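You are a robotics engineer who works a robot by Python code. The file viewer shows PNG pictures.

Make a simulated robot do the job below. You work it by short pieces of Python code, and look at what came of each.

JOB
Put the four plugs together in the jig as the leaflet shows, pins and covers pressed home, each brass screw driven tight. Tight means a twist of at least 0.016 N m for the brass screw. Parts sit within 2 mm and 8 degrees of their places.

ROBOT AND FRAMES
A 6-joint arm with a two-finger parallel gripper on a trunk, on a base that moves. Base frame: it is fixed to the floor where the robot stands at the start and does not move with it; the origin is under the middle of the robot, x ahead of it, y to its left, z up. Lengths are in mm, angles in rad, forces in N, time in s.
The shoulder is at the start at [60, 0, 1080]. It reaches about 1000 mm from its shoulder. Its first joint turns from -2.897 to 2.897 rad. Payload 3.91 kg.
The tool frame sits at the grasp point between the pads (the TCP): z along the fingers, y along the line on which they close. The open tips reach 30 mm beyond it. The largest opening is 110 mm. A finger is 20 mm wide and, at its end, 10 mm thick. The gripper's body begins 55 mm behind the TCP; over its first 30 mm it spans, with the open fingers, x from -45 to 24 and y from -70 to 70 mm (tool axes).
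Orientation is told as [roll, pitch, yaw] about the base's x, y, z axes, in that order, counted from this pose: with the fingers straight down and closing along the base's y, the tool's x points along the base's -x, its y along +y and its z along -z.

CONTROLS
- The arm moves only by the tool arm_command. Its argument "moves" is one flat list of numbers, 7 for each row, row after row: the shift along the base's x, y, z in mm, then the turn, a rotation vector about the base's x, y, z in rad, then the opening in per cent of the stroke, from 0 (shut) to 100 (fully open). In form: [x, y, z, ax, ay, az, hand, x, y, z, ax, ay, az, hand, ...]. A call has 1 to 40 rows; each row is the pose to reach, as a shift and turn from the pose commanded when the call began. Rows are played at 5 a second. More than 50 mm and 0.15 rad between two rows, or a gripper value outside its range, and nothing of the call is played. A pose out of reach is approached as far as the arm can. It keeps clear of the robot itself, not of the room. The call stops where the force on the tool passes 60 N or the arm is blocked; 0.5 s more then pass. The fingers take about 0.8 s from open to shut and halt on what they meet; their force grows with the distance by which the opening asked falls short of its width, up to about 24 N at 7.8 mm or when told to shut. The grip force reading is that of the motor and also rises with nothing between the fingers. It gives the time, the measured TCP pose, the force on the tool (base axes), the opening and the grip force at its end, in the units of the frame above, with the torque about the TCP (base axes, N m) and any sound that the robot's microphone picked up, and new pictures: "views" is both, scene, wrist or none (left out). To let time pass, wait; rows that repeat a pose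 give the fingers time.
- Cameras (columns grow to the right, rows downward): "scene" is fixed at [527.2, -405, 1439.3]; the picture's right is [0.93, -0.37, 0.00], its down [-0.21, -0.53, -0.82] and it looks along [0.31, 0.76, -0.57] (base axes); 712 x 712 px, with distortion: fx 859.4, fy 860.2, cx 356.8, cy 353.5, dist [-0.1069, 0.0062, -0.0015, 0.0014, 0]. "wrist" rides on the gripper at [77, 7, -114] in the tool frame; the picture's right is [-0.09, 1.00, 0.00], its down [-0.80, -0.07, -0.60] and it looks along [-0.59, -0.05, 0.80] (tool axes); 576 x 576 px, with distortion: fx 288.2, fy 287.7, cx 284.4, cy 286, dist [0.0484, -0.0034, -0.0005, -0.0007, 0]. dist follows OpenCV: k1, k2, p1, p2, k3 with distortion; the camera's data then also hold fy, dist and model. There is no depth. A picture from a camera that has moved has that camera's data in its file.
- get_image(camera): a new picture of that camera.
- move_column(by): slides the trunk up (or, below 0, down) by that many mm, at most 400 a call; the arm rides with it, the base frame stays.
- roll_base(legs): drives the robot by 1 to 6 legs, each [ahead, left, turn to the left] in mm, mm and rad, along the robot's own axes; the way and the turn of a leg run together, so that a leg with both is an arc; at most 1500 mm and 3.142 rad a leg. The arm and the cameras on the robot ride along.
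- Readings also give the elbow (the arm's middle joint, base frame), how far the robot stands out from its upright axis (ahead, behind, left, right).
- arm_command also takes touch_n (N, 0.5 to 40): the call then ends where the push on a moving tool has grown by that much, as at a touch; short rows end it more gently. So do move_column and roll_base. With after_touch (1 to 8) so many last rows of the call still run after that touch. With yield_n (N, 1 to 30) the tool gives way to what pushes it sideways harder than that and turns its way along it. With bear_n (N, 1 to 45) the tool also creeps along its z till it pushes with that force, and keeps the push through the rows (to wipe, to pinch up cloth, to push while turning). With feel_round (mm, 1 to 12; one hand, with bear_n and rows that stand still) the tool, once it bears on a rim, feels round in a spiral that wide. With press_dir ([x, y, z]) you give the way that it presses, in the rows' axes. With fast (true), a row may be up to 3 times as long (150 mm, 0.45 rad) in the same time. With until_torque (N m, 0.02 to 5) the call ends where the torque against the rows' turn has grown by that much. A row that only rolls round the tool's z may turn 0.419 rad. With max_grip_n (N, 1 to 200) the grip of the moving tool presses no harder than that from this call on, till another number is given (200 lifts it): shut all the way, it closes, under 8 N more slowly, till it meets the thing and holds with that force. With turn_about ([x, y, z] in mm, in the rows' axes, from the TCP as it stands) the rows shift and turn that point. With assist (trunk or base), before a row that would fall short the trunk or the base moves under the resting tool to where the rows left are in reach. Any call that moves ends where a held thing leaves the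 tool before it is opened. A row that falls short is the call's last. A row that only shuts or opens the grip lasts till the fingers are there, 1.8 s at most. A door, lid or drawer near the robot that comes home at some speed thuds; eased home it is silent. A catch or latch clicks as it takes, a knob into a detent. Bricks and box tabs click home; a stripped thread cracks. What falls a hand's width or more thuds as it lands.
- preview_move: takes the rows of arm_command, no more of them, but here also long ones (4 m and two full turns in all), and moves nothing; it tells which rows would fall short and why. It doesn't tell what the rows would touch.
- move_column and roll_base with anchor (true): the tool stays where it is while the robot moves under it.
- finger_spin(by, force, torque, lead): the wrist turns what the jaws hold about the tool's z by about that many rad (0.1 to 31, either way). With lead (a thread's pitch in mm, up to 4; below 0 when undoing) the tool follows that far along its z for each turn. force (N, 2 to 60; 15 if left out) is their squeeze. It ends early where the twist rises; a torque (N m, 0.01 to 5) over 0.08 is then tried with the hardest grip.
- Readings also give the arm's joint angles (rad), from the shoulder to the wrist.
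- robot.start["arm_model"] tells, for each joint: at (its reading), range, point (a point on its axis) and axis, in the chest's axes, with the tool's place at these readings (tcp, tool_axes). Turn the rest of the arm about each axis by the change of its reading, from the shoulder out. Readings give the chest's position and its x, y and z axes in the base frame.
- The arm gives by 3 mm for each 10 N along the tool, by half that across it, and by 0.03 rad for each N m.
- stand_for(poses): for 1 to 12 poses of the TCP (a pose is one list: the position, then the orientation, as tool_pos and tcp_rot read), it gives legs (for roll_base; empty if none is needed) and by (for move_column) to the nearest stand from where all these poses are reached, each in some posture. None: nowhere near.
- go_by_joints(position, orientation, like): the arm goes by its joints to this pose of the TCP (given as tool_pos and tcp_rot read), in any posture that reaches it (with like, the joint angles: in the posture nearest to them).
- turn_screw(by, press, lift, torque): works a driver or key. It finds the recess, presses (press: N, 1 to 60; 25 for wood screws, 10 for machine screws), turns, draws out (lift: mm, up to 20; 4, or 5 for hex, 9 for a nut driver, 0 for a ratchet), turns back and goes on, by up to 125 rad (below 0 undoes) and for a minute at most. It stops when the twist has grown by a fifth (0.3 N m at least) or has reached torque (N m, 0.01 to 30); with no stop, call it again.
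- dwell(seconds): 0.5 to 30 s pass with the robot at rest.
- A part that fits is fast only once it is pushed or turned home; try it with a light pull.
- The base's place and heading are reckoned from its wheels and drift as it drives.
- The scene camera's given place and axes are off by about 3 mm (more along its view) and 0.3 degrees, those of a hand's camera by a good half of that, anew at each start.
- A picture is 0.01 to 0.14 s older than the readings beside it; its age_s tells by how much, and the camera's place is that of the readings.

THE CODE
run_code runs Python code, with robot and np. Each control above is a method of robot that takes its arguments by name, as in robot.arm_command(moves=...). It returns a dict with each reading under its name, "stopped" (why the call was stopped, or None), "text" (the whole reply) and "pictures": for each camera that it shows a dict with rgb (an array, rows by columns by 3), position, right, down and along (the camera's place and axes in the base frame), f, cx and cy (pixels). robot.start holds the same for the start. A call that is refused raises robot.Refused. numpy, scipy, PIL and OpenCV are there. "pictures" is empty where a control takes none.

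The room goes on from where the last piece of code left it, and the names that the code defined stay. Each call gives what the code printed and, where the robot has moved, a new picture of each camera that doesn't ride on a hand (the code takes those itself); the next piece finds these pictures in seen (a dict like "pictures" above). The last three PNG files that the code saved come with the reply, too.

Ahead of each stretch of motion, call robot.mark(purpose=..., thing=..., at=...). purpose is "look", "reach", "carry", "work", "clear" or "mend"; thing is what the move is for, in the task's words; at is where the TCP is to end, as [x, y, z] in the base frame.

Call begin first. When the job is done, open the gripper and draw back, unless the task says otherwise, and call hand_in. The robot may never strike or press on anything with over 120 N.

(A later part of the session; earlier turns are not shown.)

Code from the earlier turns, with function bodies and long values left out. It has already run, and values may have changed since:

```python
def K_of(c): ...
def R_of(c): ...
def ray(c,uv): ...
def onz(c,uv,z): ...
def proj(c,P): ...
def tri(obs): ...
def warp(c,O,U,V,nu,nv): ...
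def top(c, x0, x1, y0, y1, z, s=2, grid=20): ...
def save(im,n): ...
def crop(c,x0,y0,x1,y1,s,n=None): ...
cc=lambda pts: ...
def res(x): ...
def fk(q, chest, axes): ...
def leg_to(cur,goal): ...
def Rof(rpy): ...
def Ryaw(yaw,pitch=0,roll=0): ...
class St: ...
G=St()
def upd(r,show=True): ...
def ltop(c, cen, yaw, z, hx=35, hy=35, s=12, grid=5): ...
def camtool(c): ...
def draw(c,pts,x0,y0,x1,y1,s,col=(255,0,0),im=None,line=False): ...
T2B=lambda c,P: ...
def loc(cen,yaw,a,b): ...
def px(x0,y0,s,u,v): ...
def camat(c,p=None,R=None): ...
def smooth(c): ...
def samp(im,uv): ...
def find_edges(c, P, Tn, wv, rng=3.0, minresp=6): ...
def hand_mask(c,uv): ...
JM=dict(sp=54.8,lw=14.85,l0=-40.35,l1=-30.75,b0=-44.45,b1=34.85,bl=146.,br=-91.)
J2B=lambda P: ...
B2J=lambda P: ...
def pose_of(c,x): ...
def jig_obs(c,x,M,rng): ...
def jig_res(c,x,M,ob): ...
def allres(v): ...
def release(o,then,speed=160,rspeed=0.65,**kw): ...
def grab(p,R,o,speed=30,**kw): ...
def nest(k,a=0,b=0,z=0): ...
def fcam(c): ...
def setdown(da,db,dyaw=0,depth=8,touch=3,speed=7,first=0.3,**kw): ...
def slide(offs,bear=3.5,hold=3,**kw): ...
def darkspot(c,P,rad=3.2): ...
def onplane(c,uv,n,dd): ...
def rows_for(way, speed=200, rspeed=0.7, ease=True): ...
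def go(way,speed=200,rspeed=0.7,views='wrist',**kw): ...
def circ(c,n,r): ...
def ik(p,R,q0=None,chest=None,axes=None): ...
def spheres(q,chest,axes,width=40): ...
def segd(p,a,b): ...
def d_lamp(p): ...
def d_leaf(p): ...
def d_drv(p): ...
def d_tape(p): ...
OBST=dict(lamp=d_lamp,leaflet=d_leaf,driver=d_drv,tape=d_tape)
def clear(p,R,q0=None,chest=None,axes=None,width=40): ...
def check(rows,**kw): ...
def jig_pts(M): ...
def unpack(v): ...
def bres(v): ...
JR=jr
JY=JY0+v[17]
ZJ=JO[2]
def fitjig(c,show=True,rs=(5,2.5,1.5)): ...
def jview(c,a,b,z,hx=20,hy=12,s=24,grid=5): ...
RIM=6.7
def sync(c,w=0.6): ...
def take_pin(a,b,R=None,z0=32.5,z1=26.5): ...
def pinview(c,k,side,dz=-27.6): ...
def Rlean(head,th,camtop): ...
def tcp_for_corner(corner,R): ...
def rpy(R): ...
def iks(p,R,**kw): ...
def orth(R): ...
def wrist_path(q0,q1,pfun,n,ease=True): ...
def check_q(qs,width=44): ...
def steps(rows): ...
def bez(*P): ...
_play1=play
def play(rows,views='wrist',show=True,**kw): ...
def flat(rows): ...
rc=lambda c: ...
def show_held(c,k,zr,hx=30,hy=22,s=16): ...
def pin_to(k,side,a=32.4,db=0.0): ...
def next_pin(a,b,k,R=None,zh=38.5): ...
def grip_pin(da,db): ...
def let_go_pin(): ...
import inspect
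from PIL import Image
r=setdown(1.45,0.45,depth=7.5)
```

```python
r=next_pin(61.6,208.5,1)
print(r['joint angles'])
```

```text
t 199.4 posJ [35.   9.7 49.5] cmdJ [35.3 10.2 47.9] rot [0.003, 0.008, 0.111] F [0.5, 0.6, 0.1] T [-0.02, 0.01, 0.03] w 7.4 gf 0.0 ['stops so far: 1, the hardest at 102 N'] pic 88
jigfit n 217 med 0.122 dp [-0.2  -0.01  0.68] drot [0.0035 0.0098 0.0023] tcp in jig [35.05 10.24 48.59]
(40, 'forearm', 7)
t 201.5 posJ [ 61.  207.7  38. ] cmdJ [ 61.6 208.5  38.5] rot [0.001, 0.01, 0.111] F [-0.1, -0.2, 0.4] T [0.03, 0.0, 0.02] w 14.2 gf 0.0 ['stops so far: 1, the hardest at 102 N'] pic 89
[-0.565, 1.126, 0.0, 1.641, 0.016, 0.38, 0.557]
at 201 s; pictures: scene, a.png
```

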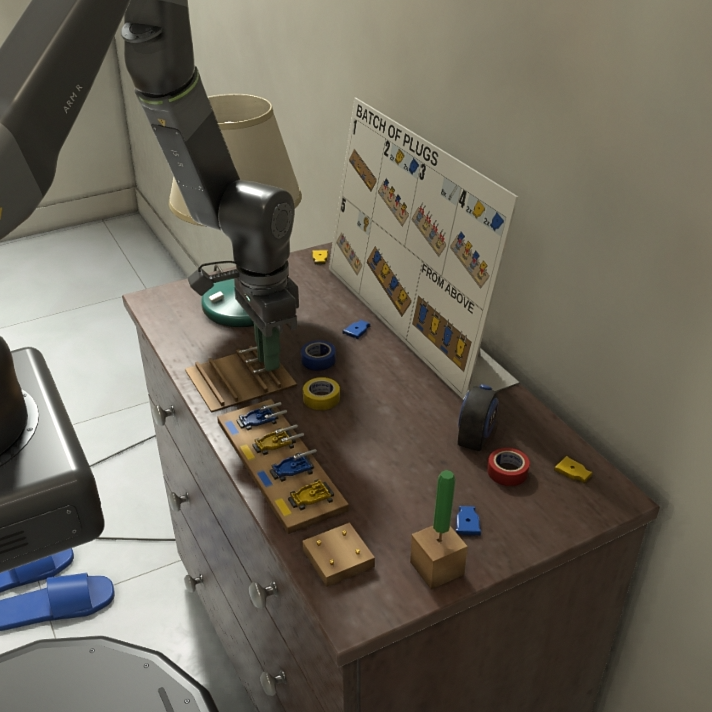

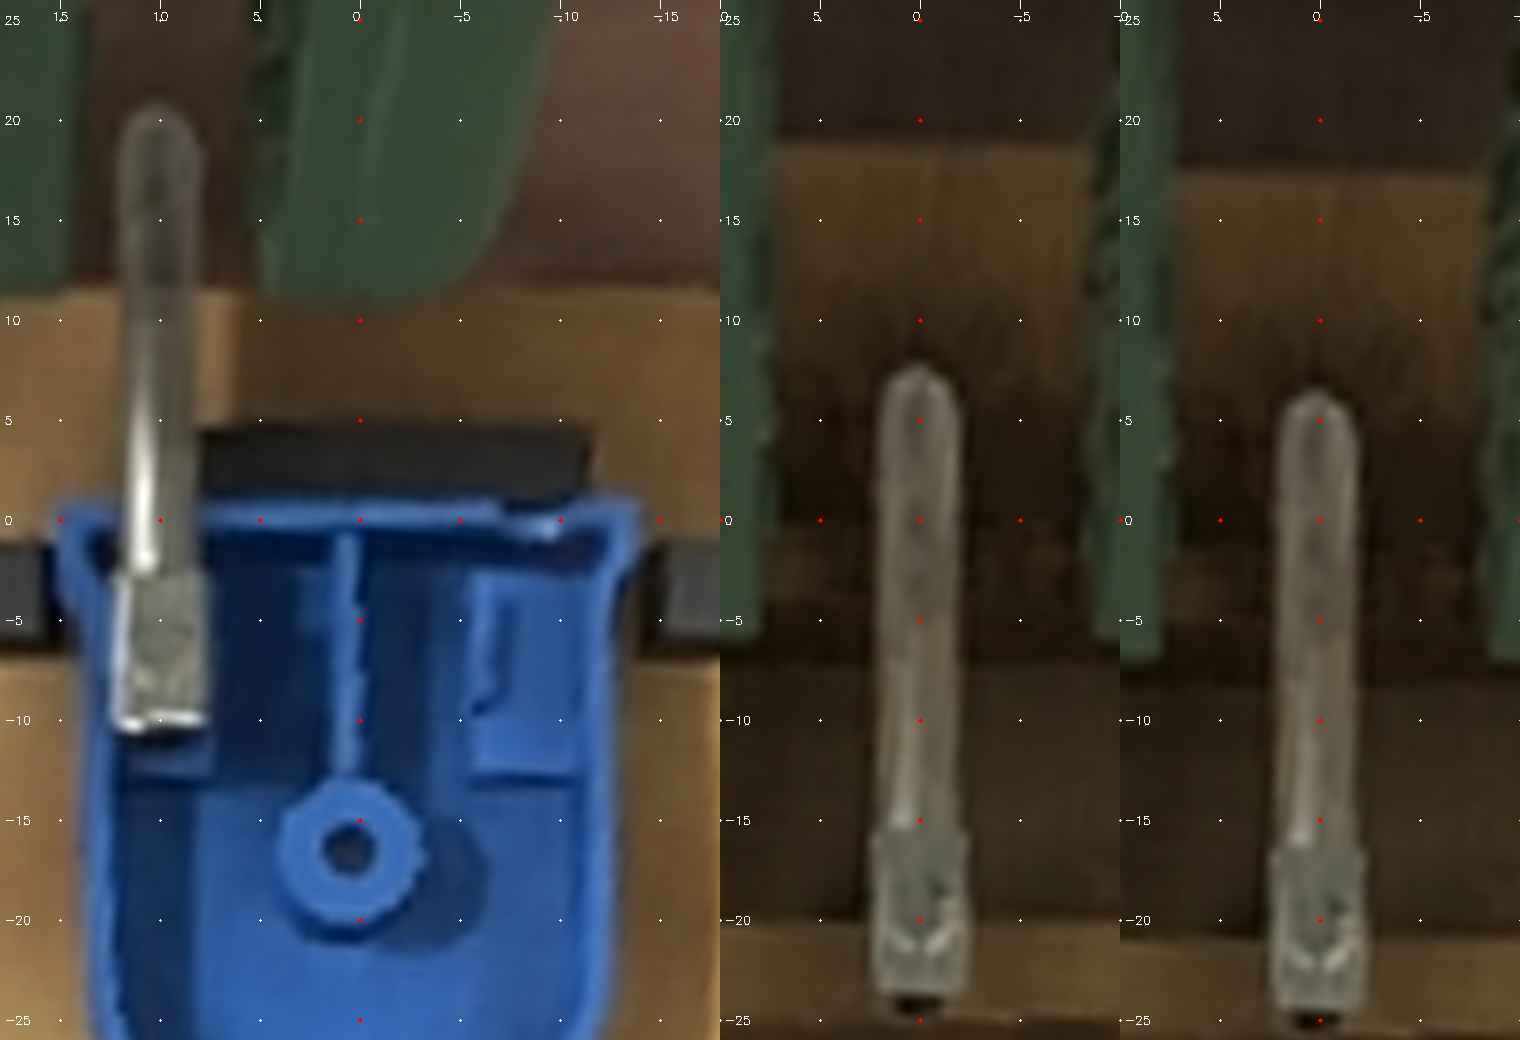

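```python
r=grip_pin(0.0,0.25)
r=pin_to(1,-1,a=33.6,db=0.3)
print(B2J(G.W['fp']))
```

```text
t 204.1 posJ [ 61.9 208.5  29.6] cmdJ [ 61.6 208.7  29.6] rot [0.001, 0.01, 0.111] F [0.1, -0.2, -0.7] T [0.01, -0.02, 0.0] w 2.8 gf 24.4 ['a touch in row 6; it went on from row 7', 'stops so far: 1, the hardest at 102 N'] pic 90
t 206.6 posJ [32.  -9.1 37.4] cmdJ [33.6 -8.7 38.5] rot [0.0, 0.003, 0.111] F [-0.6, -0.4, -0.3] T [-0.02, 0.01, -0.02] w 2.8 gf 23.8 ['stops so far: 1, the hardest at 102 N'] pic 91
jigfit n 188 med 0.096 dp [-1.26 -0.73 -0.08] drot [0.0003 0.0037 0.0031] tcp in jig [32.34 -9.43 38.42]
[32.34308767 -9.42767607 38.41839329]
at 207 s; pictures: scene, a.png
```

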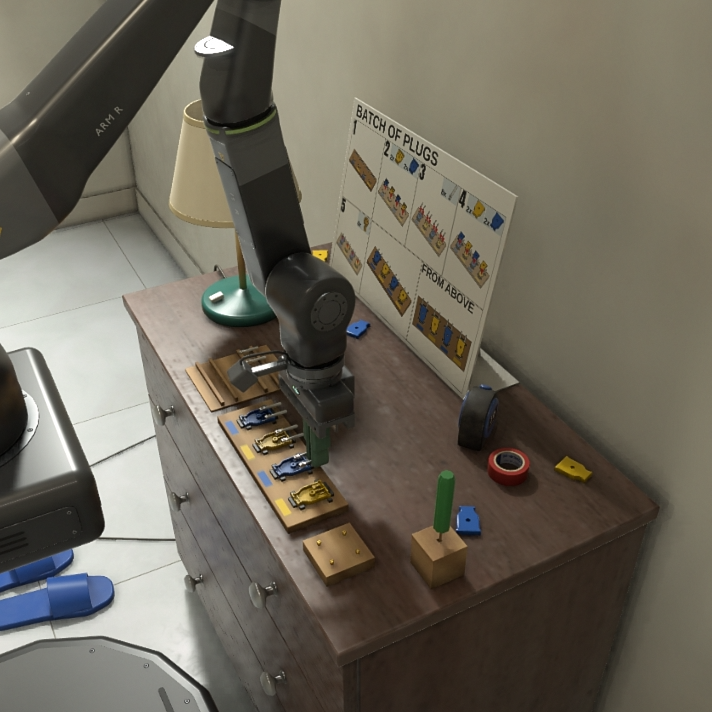

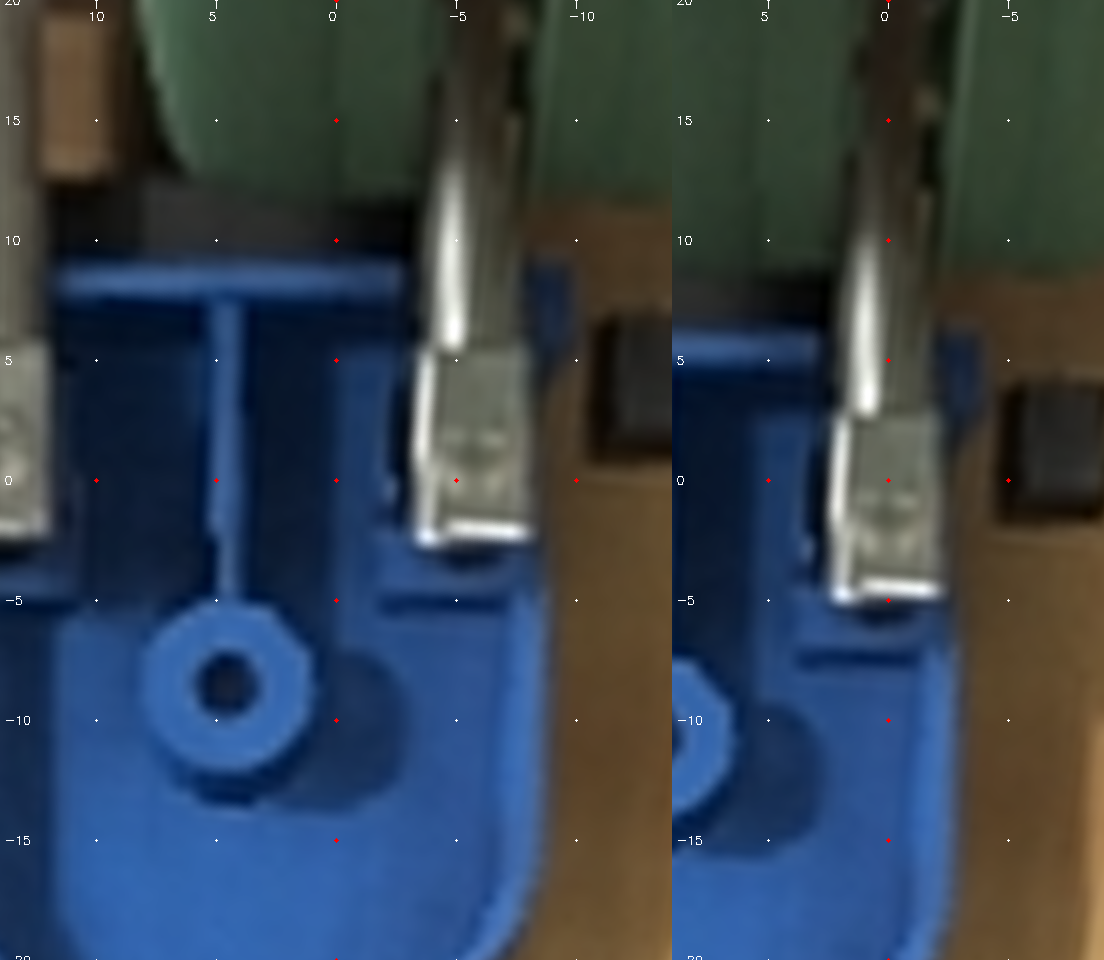

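```python
robot.mark(purpose='work',thing='pin',at=list(nest(1,35,-8.3,34.3)))
r=setdown(1.3,0.45,depth=7.5)
print(r.get('heard'))
save(pinview(G.W,1,-1),'a.png')
```

```text
t 208.5 posJ [33.9 -9.4 34.3] cmdJ [34.9 -8.2 34.3] rot [0.0, 0.005, 0.111] F [-2.2, -0.6, 0.8] T [-0.03, 0.06, -0.01] w 2.8 gf 23.6 ['heard: snap', 'stops so far: 1, the hardest at 102 N', 'stopped in row 7: the force on the tool changed by as much as was aske'] pic 92
jigfit n 185 med 0.095 dp [-0.8  -0.4   0.62] drot [-0.0005  0.0059  0.0027] tcp in jig [34.1  -8.65 34.93]
snap
at 208 s; pictures: scene, a.png
```

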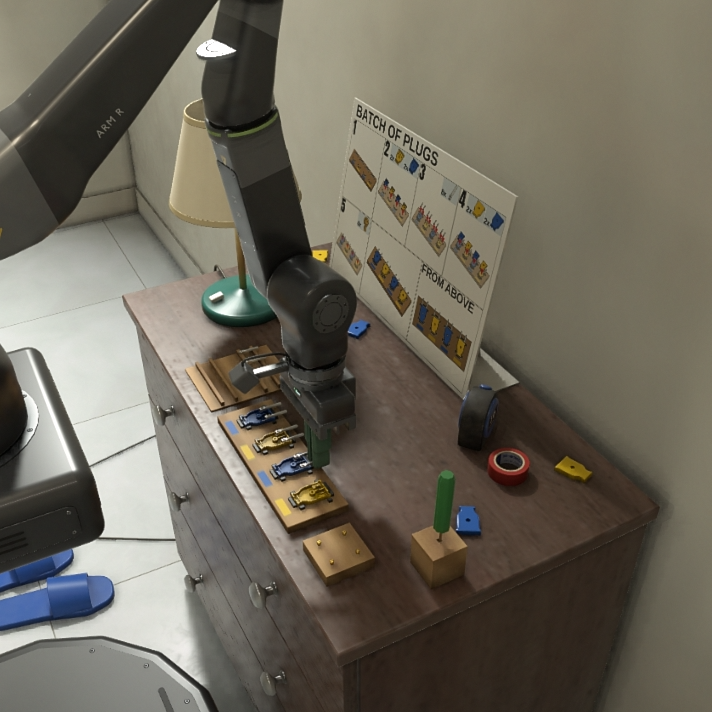

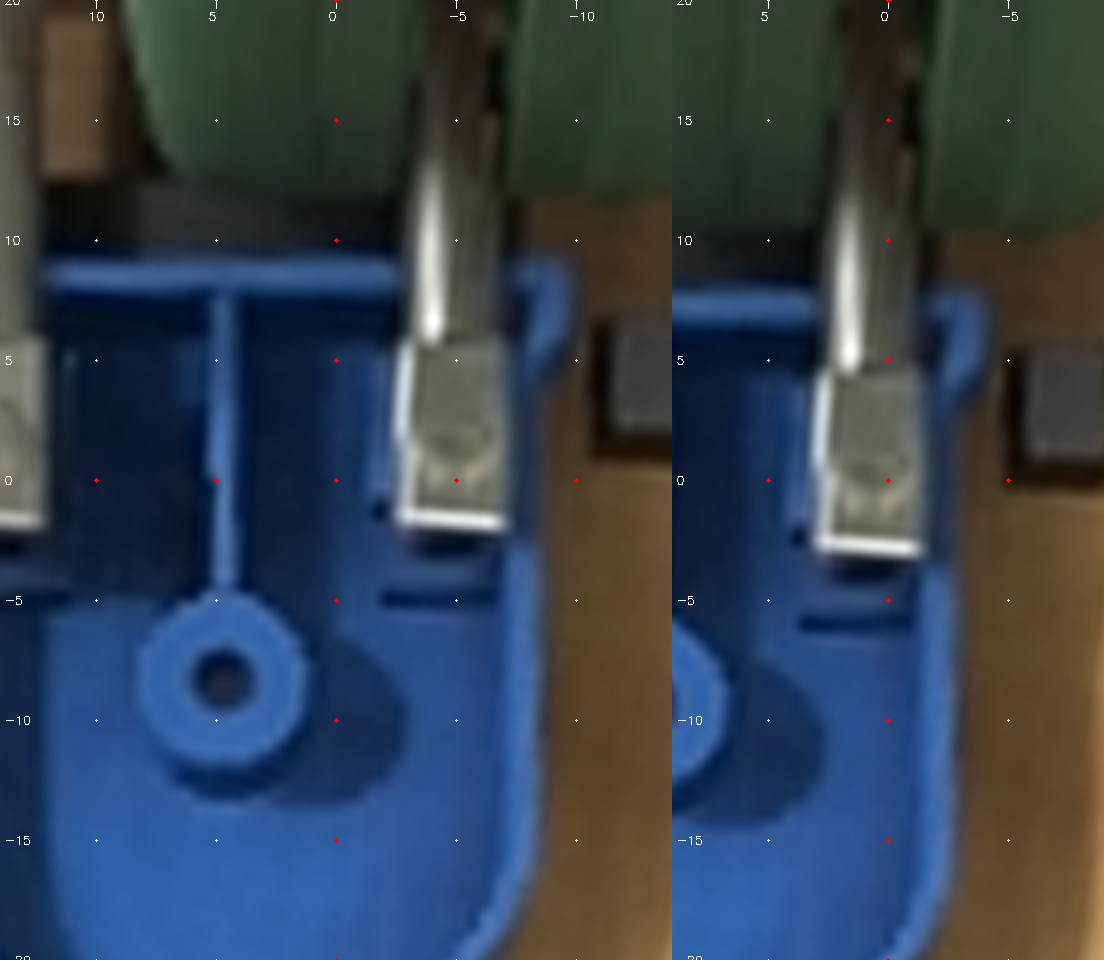

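```python
print(OBST.keys())
for b in (236.5,264.4):
  for pitch,roll in [(0,0),(0,0.05),(0,0.08),(0,0.1),(-0.07,0),(-0.07,0.06),(-0.1,0.05),(0,-0.05)]:
    R=Ryaw(JY,pitch,roll); tip=J2B([61.8,b,1]); p=tip-R[:,2]*28
    res,q,e=clear(p,R,width=14); print(b,pitch,roll,res['lamp'],np.round(q,2))
```

```text
dict_keys(['lamp', 'leaflet', 'driver', 'tape'])
236.5 0 0 (17, 'forearm') [-0.62  1.16  0.    1.59  0.    0.39  0.63]
236.5 0 0.05 (20, 'forearm') [-0.6   1.15  0.    1.59  0.11  0.37  0.5 ]
236.5 0 0.08 (22, 'forearm') [-0.58  1.15  0.    1.59  0.19  0.36  0.42]
236.5 0 0.1 (24, 'forearm') [-0.57  1.15  0.    1.59  0.24  0.36  0.36]
236.5 -0.07 0 (36, 'forearm') [-0.64  1.15  0.    1.66 -0.16  0.27  0.8 ]
236.5 -0.07 0.06 (35, 'forearm') [-0.62  1.15  0.    1.65  0.03  0.25  0.59]
236.5 -0.1 0.05 (40, 'body') [-0.63  1.15  0.    1.69 -0.1   0.19  0.73]
236.5 0 -0.05 (14, 'forearm') [-0.64  1.16  0.    1.59 -0.1   0.42  0.74]
264.4 0 0 (-1, 'forearm') [-0.67  1.17  0.    1.55  0.    0.42  0.67]
264.4 0 0.05 (1, 'forearm') [-0.65  1.16  0.    1.55  0.1   0.4   0.56]
264.4 0 0.08 (3, 'forearm') [-0.63  1.16  0.    1.55  0.17  0.39  0.48]
264.4 0 0.1 (4, 'forearm') [-0.62  1.16  0.    1.55  0.22  0.38  0.43]
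264.4 -0.07 0 (15, 'flange') [-0.69  1.16  0.    1.62 -0.15  0.31  0.83]
264.4 -0.07 0.06 (18, 'forearm') [-0.66  1.16  0.    1.61  0.01  0.28  0.66]
264.4 -0.1 0.05 (25, 'flange') [-0.68  1.16  0.    1.65 -0.11  0.23  0.79]
264.4 0 -0.05 (-4, 'forearm') [-0.68  1.17  0.    1.55 -0.09  0.46  0.77]
at 208 s; pictures: none, as the robot has not moved
```

```python
for side in(1,-1):
  for pitch in (0,-0.03,-0.05,-0.07,-0.09,-0.11):
    R=Ryaw(JY,pitch); tip=nest(0,34,9.4*side+.3,6.7); p=tip-R[:,2]*28
    res,q,e=clear(p,R,width=4); print(side,pitch,np.round(q,3))
for b in (236.5,264.4):
  for pitch in (-0.03,-0.05,-0.07,-0.09,-0.11):
    R=Ryaw(JY,pitch); tip=J2B([61.8,b,1]); p=tip-R[:,2]*28
    res,q,e=clear(p,R,width=14); print(b,pitch,res['lamp'],np.round(q,2))
# overlay the lamp model on the scene picture
c=seen['scene']; im=Image.fromarray(c['rgb']).convert('RGB')
```

```text
1 0 [-0.000e+00  1.113e+00  0.000e+00  1.828e+00  1.000e-03  1.990e-01
  7.000e-03]
1 -0.03 [-0.     1.113  0.     1.848 -0.     0.15   0.008]
1 -0.05 [-1.000e-03  1.113e+00  0.000e+00  1.861e+00 -2.000e-03  1.170e-01
  1.000e-02]
1 -0.07 [-1.000e-03  1.113e+00  0.000e+00  1.874e+00 -5.000e-03  8.400e-02
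  1.300e-02]
1 -0.09 [-1.000e-03  1.114e+00  0.000e+00  1.888e+00 -1.200e-02  4.900e-02
  2.000e-02]
1 -0.11 [-0.     1.117  0.     1.906 -0.048  0.008  0.056]
-1 0 [ 4.800e-02  1.114e+00  0.000e+00  1.819e+00  1.000e-03  2.090e-01
 -4.100e-02]
-1 -0.03 [ 0.049  1.113  0.     1.837  0.009  0.162 -0.05 ]
-1 -0.05 [ 0.049  1.113  0.     1.848  0.017  0.131 -0.059]
-1 -0.07 [ 0.05   1.113  0.     1.858  0.031  0.1   -0.074]
-1 -0.09 [ 0.051  1.113  0.     1.866  0.056  0.072 -0.099]
-1 -0.11 [ 0.057  1.121  0.     1.932 -0.263 -0.022  0.214]
236.5 -0.03 (24, 'forearm') [-0.63  1.16  0.    1.62 -0.05  0.34  0.69]
236.5 -0.05 (30, 'forearm') [-0.63  1.15  0.    1.64 -0.1   0.31  0.73]
236.5 -0.07 (36, 'forearm') [-0.64  1.15  0.    1.66 -0.16  0.27  0.8 ]
236.5 -0.09 (37, 'body') [-0.64  1.15  0.    1.69 -0.24  0.23  0.88]
236.5 -0.11 (38, 'body') [-0.64  1.16  0.    1.72 -0.36  0.19  1.  ]
264.4 -0.03 (7, 'forearm') [-0.68  1.16  0.    1.58 -0.05  0.38  0.73]
264.4 -0.05 (12, 'forearm') [-0.68  1.16  0.    1.6  -0.09  0.34  0.78]
264.4 -0.07 (15, 'flange') [-0.69  1.16  0.    1.62 -0.15  0.31  0.83]
264.4 -0.09 (16, 'flange') [-0.69  1.16  0.    1.64 -0.21  0.28  0.9 ]
264.4 -0.11 (18, 'flange') [-0.69  1.16  0.    1.67 -0.3   0.24  0.99]
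at 208 s; pictures: none, as the robot has not moved
```

```python
RP=Ryaw(JY,-0.07)
def pin_to(k,side,a=32.4,db=0.0):
    R=G.R.copy(); t=nest(k,a,0.35+9.35*side+db,38.5); t[:2]-=28*R[:2,2]
    robot.mark(purpose='carry',thing='pin',at=list(t-[0,0,4]))
    d=t-G.p;d[2]=0;d/=np.linalg.norm(d)
    r=go([(np.r_[G.p[:2],ZJ+49],R,0,80),(t-d*4+[0,0,11],R,0),(t,R,0,50)],speed=160)
    fitjig(G.W); save(pinview(G.W,k,side),'a.png'); return r
r=next_pin(59.7,236.7,1,R=RP)
print(r['joint angles'])
```

```text
t 209.8 posJ [34.1 -9.3 47.6] cmdJ [35.5 -8.2 48.3] rot [0.0, 0.007, 0.11] F [0.5, 0.4, 0.3] T [-0.01, -0.03, 0.02] w 7.4 gf 0.1 ['stops so far: 1, the hardest at 102 N'] pic 93
jigfit n 197 med 0.109 dp [-1.44 -0.67  0.09] drot [-0.0004  0.0073  0.0026] tcp in jig [34.06 -8.92 48.4 ]
(29, 'body', 8)
t 212.3 posJ [ 59.8 237.4  37.5] cmdJ [ 59.7 236.7  38.5] rot [-0.002, -0.06, 0.11] F [-0.3, -0.1, -0.1] T [-0.02, -0.01, 0.02] w 14.4 gf 0.1 ['stops so far: 1, the hardest at 102 N'] pic 94
[-0.639, 1.131, 0.0, 1.663, -0.127, 0.3, 0.768]
at 212 s; pictures: scene, a.png
```

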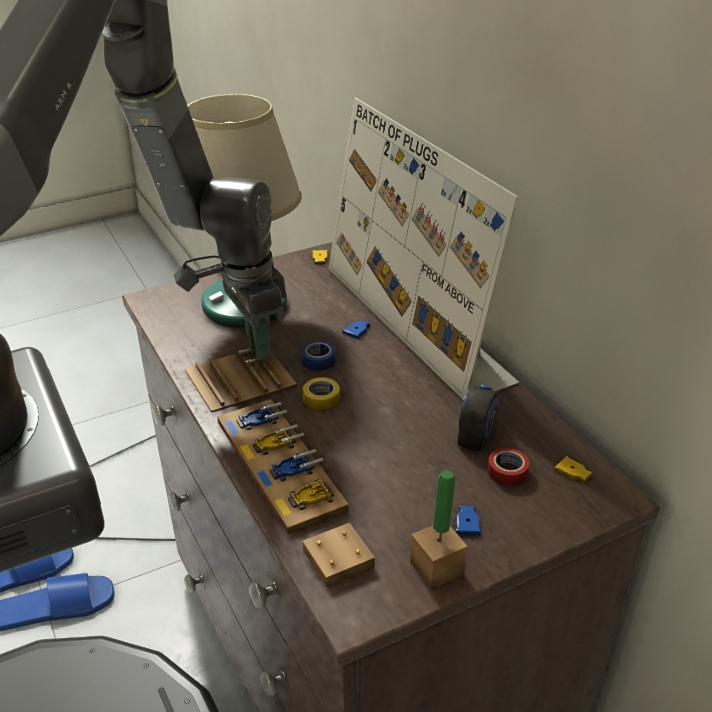

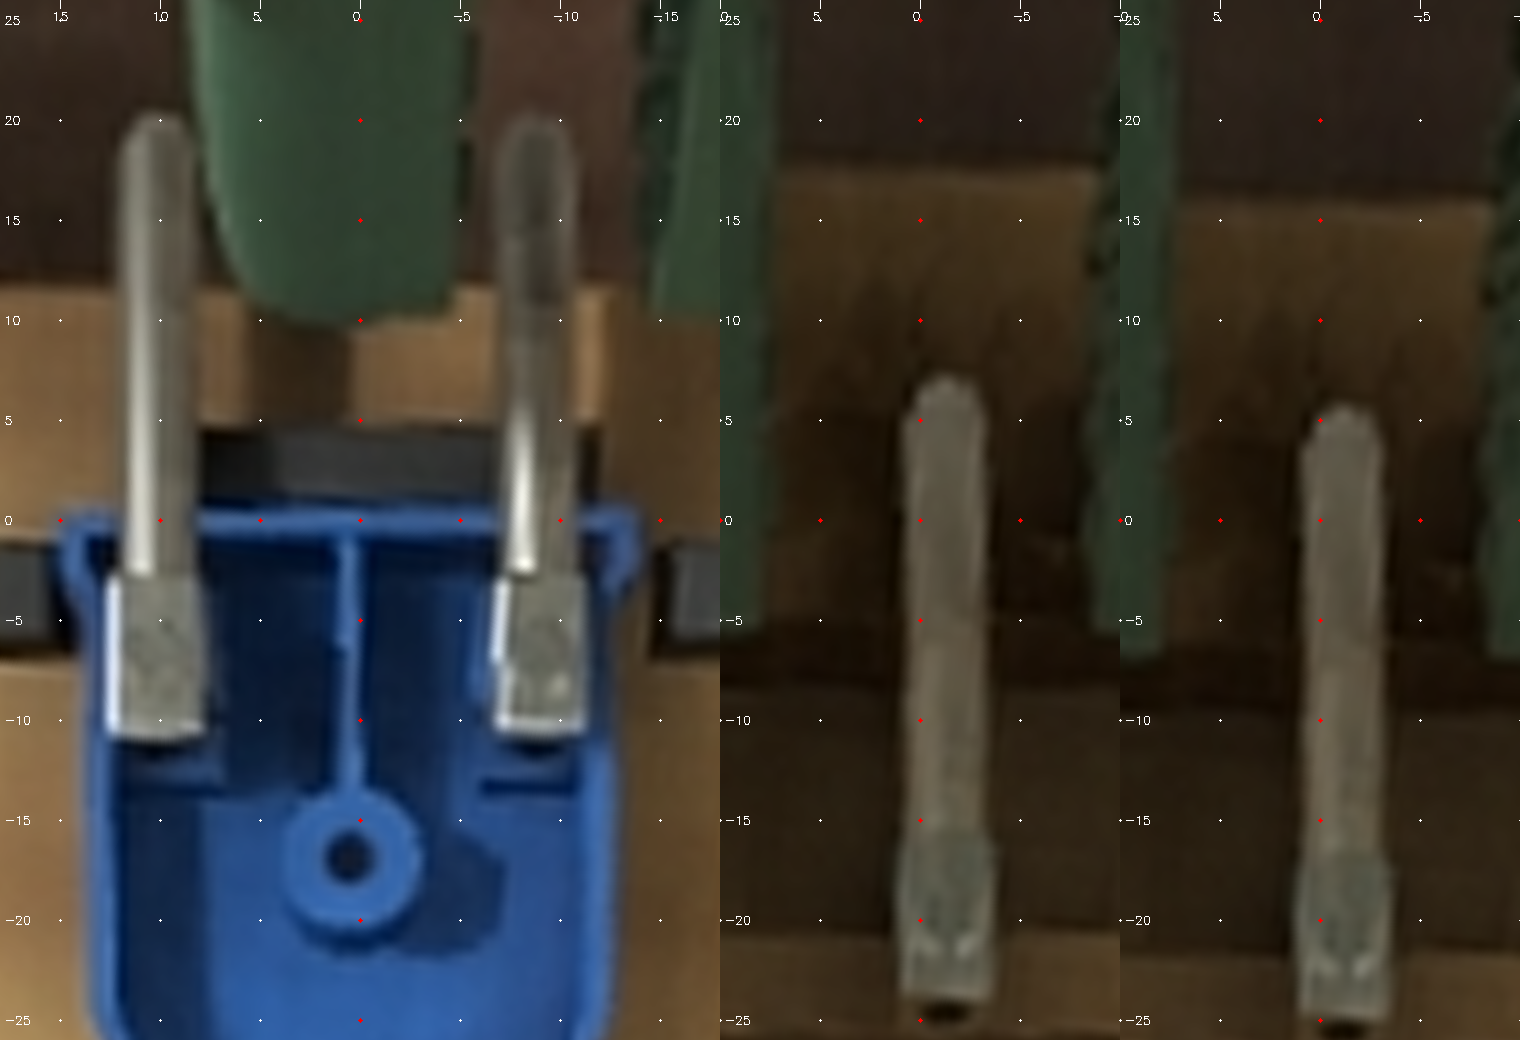

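```python
r=grip_pin(-0.1,-0.7)
r=pin_to(0,1,a=33.9,db=0.3)
print(B2J(G.W['fp']),r['joint angles'])
```

```text
t 214.9 posJ [ 59.8 237.   29.1] cmdJ [ 59.4 236.   29.1] rot [-0.004, -0.06, 0.11] F [-0.4, -0.3, 0.5] T [-0.04, -0.02, -0.03] w 2.7 gf 24.3 ['a touch in row 7; it went on from row 8', 'stops so far: 1, the hardest at 102 N'] pic 95
t 217.9 posJ [ 32.7 -44.8  39. ] cmdJ [ 31.9 -44.9  38.5] rot [-0.003, -0.066, 0.109] F [-0.1, 0.2, -0.3] T [-0.01, -0.02, 0.02] w 2.7 gf 24.5 ['stops so far: 1, the hardest at 102 N'] pic 96
jigfit n 159 med 0.086 dp [0.66 0.06 0.66] drot [-0.0008  0.0018  0.0013] tcp in jig [ 32.6  -44.83  39.16]
[ 32.60448851 -44.82755436  39.15707972] [-0.003, 1.1, 0.0, 1.883, -0.031, 0.091, 0.042]
at 218 s; pictures: scene, a.png
```

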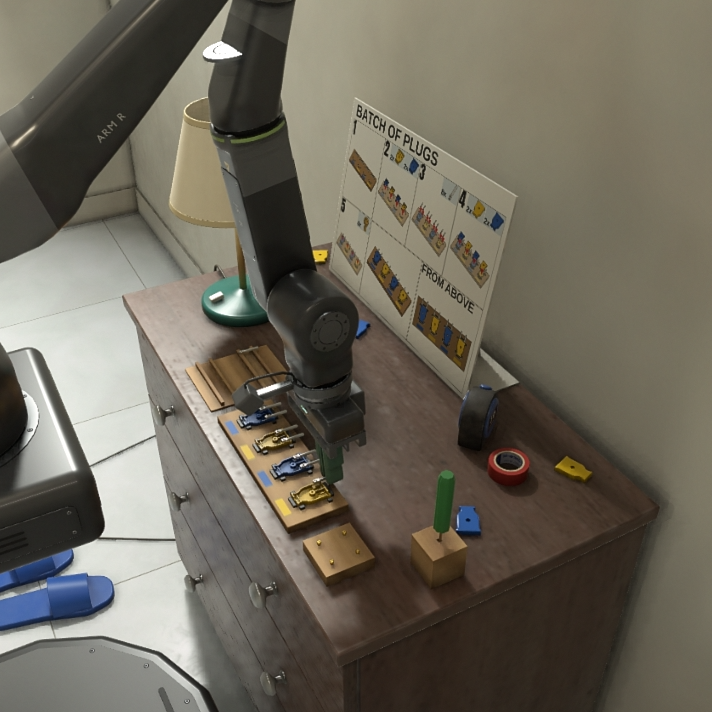

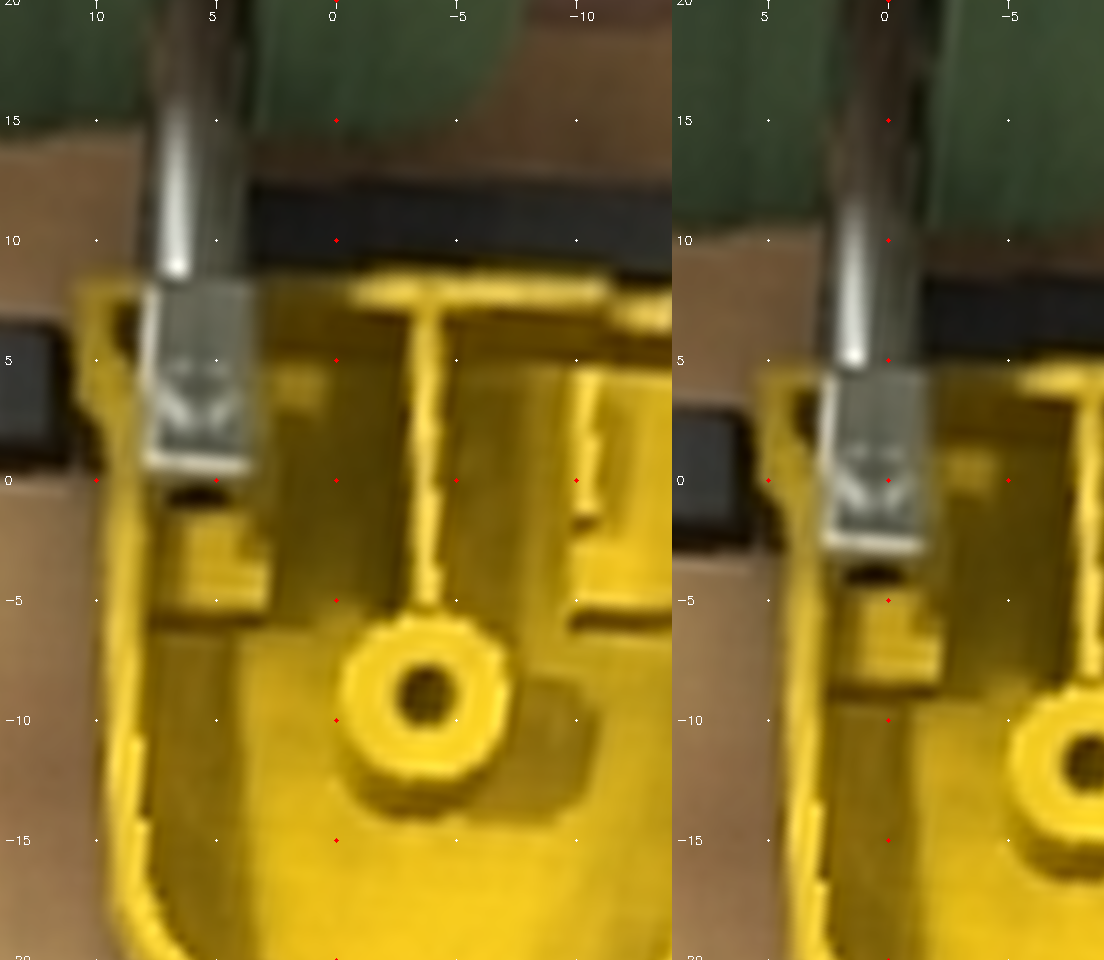

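```python
robot.mark(purpose='work',thing='pin',at=list(nest(0,31.6,9.7,34.3)))
r=setdown(-0.35,-0.25,depth=7.5)
print(r.get('heard'))
save(pinview(G.W,0,1),'a.png')
```

```text
t 220.0 posJ [ 31.1 -44.7  33.9] cmdJ [ 31.6 -45.1  33.9] rot [-0.002, -0.066, 0.109] F [-0.6, 0.3, -0.2] T [0.03, 0.0, 0.0] w 2.7 gf 24.4 ['heard: snap', 'stops so far: 1, the hardest at 102 N', 'stopped in row 8: the force on the tool changed by as much as was aske'] pic 97
jigfit n 156 med 0.083 dp [0.01 0.33 1.21] drot [-0.0008  0.002   0.0014] tcp in jig [ 31.6  -44.81  35.12]
snap
at 220 s; pictures: scene, a.png
```

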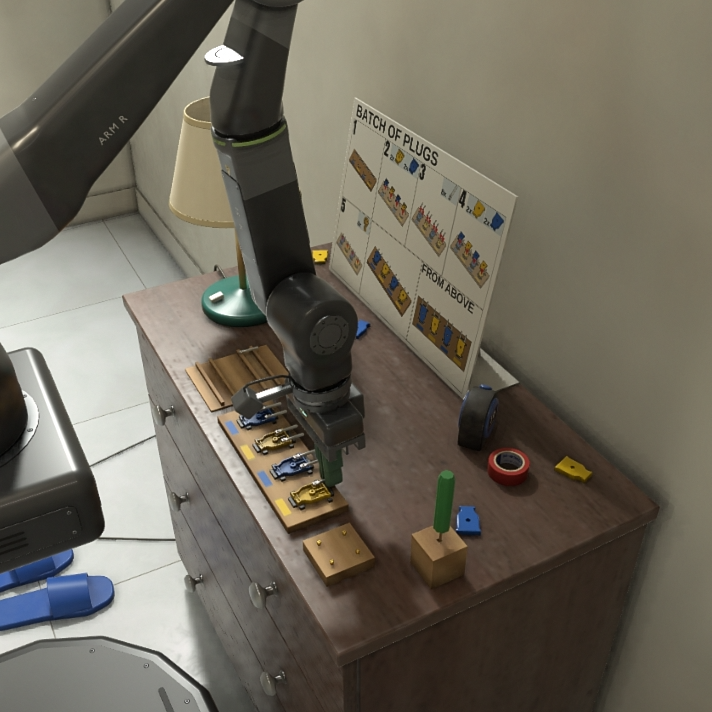

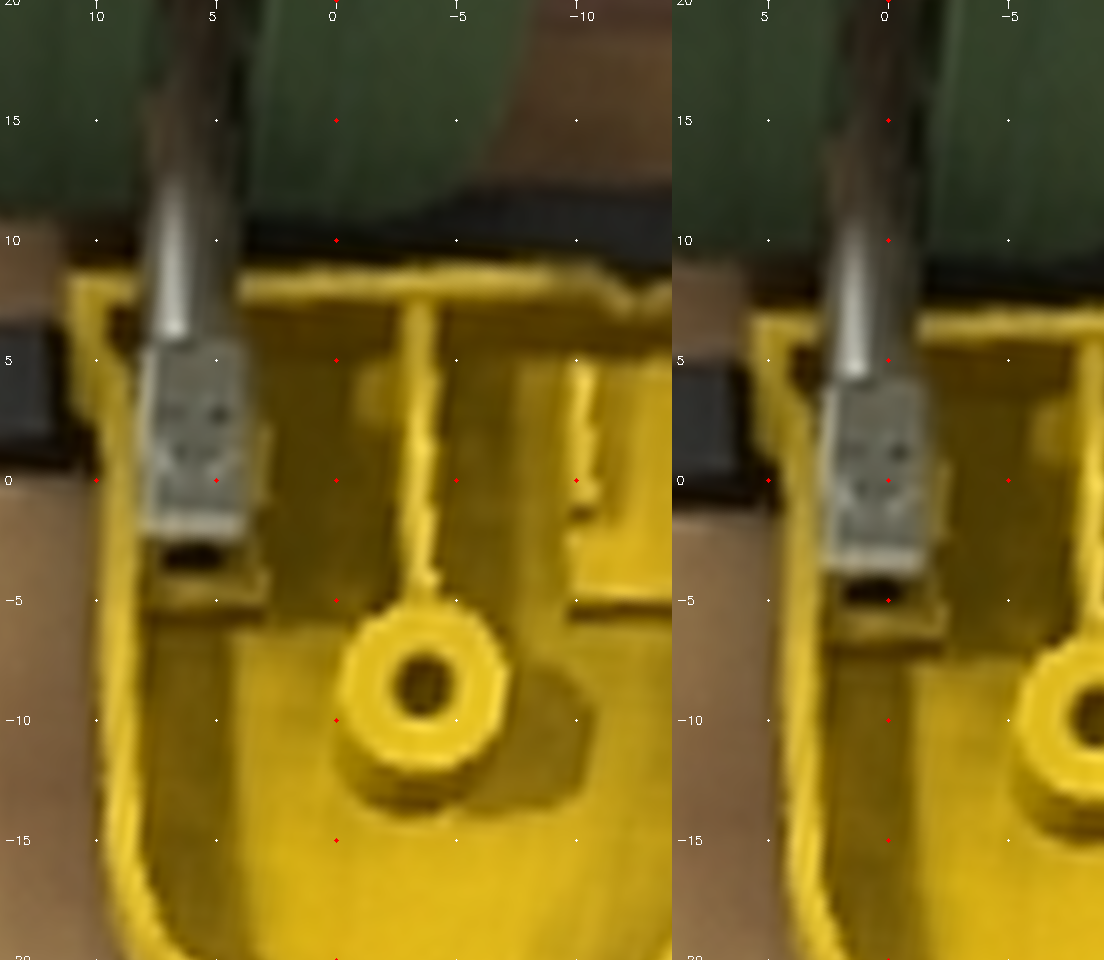

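```python
def fine_lamp(p,R,o=14):
    q,e=ik(p,R); L=G.last; S_=spheres(q,L['chest position'],L['chest axes'],o); d={}
    for c_,r_,nm in S_: d[nm]=min(d.get(nm,999),round(float(d_lamp(c_)-r_),1))
    return {k:v for k,v in d.items() if v<45}
for b,z in[(264.2,29),(264.2,37),(264.2,42),(256,42),(245,48),(236,48)]:
    print(b,z,fine_lamp(J2B([59.5,b,z]),RP))
```

```text
264.2 29 {'forearm': 19.2, 'wrist': 19.2, 'flange': 15.3, 'body': 31.8, 'box': 34.1}
264.2 37 {'forearm': 20.9, 'wrist': 20.9, 'flange': 15.8, 'body': 23.8, 'box': 27.7}
264.2 42 {'forearm': 21.9, 'wrist': 21.9, 'flange': 15.3, 'body': 18.8, 'box': 24.2}
256 42 {'forearm': 26.7, 'wrist': 26.7, 'flange': 22.9, 'body': 18.8, 'box': 30.8}
245 48 {'forearm': 34.8, 'wrist': 34.8, 'flange': 32.8, 'body': 17.0, 'box': 38.4}
236 48 {'forearm': 40.5, 'wrist': 40.5, 'flange': 41.4, 'body': 23.3}
at 220 s; pictures: none, as the robot has not moved
```

```python
let_go_pin(); A=jview(G.W,20,-JM['sp'],RIM,hx=26,hy=18,s=20)
t=J2B([59.5,264.0,37.5])
robot.mark(purpose='reach',thing='pin',at=list(J2B([59.5,264,29])))
rows=rows_for([(J2B([56,215,48]),RP,14),(J2B([59.5,252,41]),RP,14,120),(t,RP,14,50)],speed=170); ck=check(rows);print(ck['lamp']); assert ck['lamp'][0]>12
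r=play(rows)
c=G.W; pm=(c['cp']+c['tp'])/2; cam=camat(c,pm,c['tR']); cen=pm+c['tR'][:,2]*28
save(np.hstack([A]+[ltop(cam,cen,JY,ZJ+z,hx=26,hy=10,s=20) for z in(1,3.3)]),'a.png')
crop(c,0,0,576,576,2,'w.png');
```

```text
t 221.2 posJ [ 31.1 -46.5  49.3] cmdJ [ 32.2 -45.1  47.9] rot [-0.002, -0.066, 0.107] F [-0.4, -0.4, 0.3] T [0.01, -0.02, 0.04] w 7.6 gf 0.1 ['stops so far: 1, the hardest at 102 N'] pic 98
jigfit n 161 med 0.102 dp [-0.88 -0.41  1.48] drot [-0.0018  0.0027  0.0012] tcp in jig [ 31.31 -45.55  49.39]
(16, 'flange', 11)
t 224.1 posJ [ 59.6 264.2  37.3] cmdJ [ 59.5 264.   37.5] rot [-0.003, -0.064, 0.107] F [-0.7, -0.2, -0.3] T [0.01, 0.0, -0.04] w 14.3 gf 0.1 ['stops so far: 1, the hardest at 102 N'] pic 99
at 224 s; pictures: scene, a.png, w.png
```

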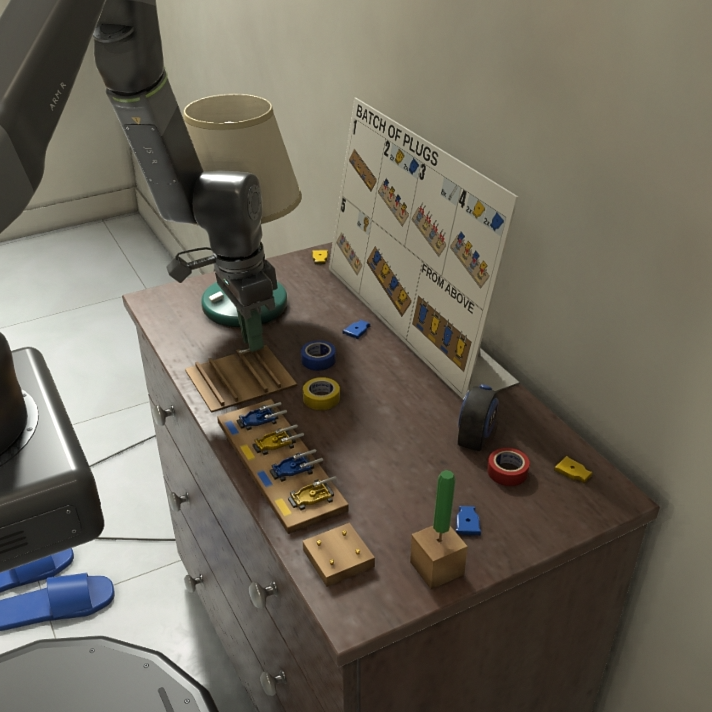

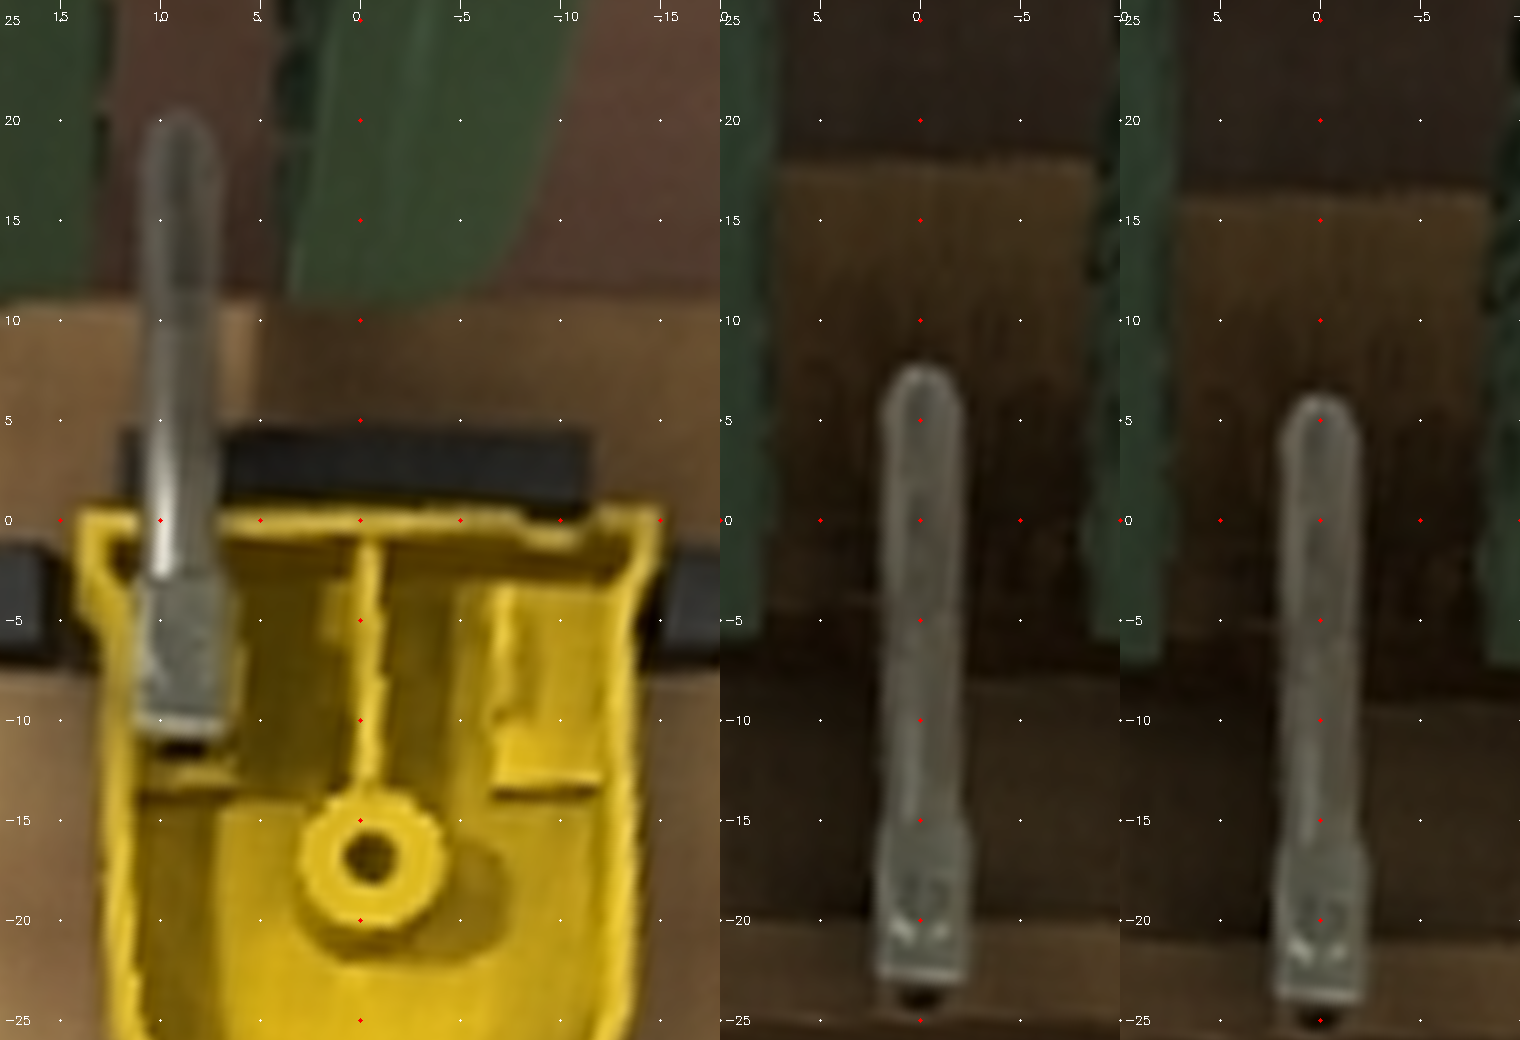

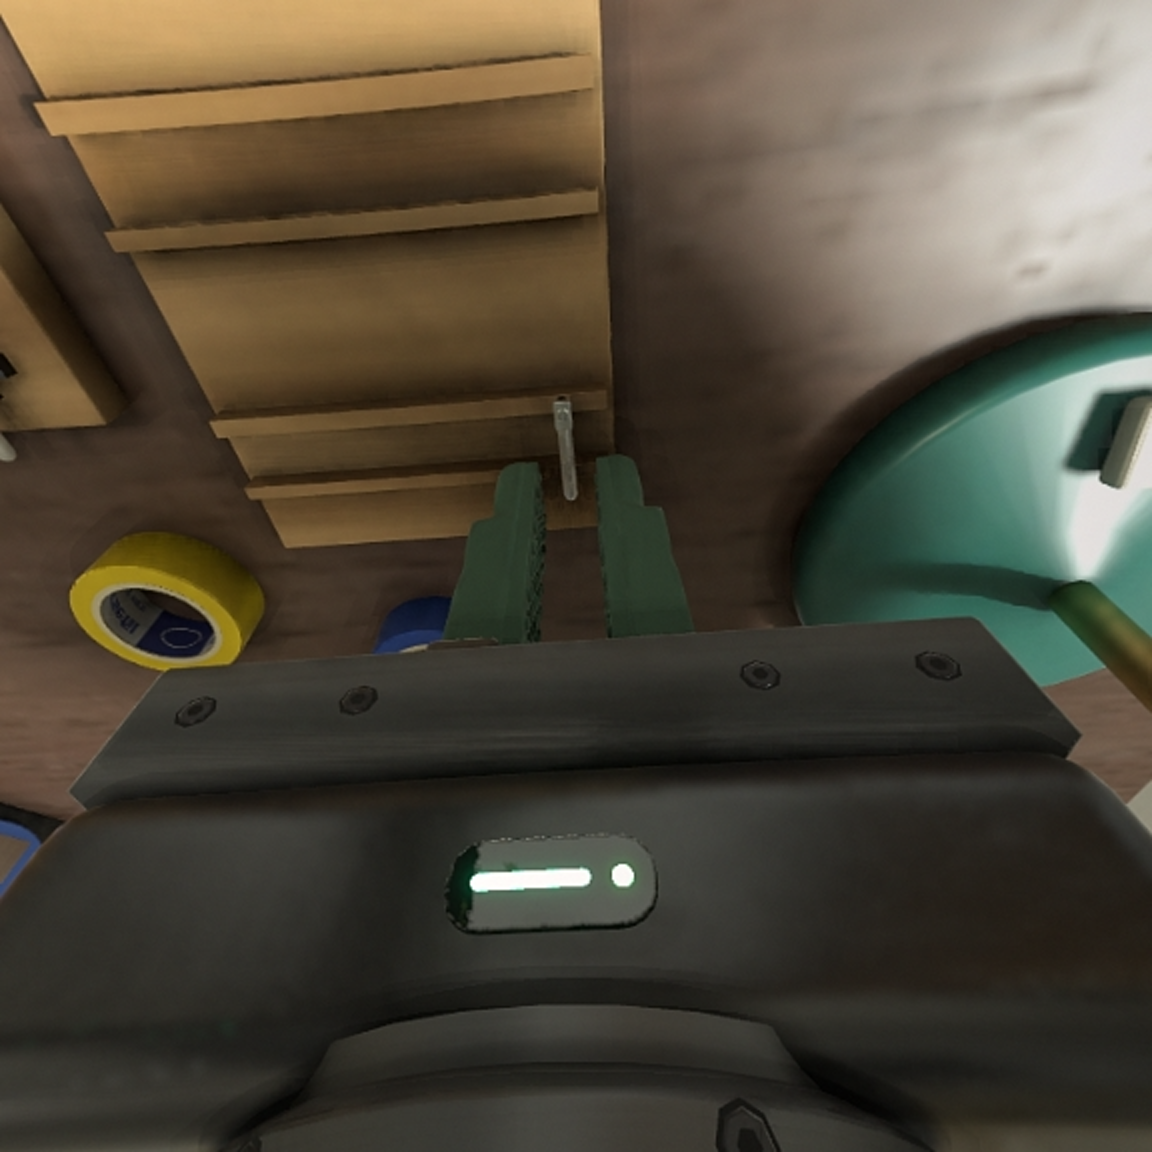

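```python
r=grip_pin(0.1,0.25)
t=nest(0,33.6,-9.8,38.5); t[:2]-=28*RP[:2,2]
robot.mark(purpose='carry',thing='pin',at=list(t-[0,0,4]))
q=B2J(G.p)
rows=rows_for([(J2B([q[0],q[1],37]),RP,0,60),(J2B([56,215,49.5]),RP,0),(t+JR@np.array([1,4,11]),RP,0),(t,RP,0,50)],speed=160)
ck=check(rows);print(ck['lamp']); assert ck['lamp'][0]>12
r=play(rows); fitjig(G.W); save(pinview(G.W,0,-1),'a.png')
```

```text
t 226.6 posJ [ 58.5 265.9  28.4] cmdJ [ 59.5 264.3  28.5] rot [-0.003, -0.064, 0.107] F [-0.6, 0.1, 1.4] T [0.06, 0.04, 0.0] w 2.6 gf 23.5 ['a touch in row 7; it went on from row 8', 'stops so far: 1, the hardest at 102 N'] pic 100
(15, 'flange', 0)
t 229.7 posJ [ 33.  -65.4  39. ] cmdJ [ 31.6 -64.7  38.5] rot [0.0, -0.064, 0.109] F [-0.8, -0.5, -0.1] T [0.0, 0.0, 0.0] w 2.6 gf 24.4 ['stops so far: 1, the hardest at 102 N'] pic 101
jigfit n 132 med 0.102 dp [ 0.39 -0.34  0.76] drot [0.0022 0.0032 0.0029] tcp in jig [ 32.03 -65.03  39.26]
at 230 s; pictures: scene, a.png
```

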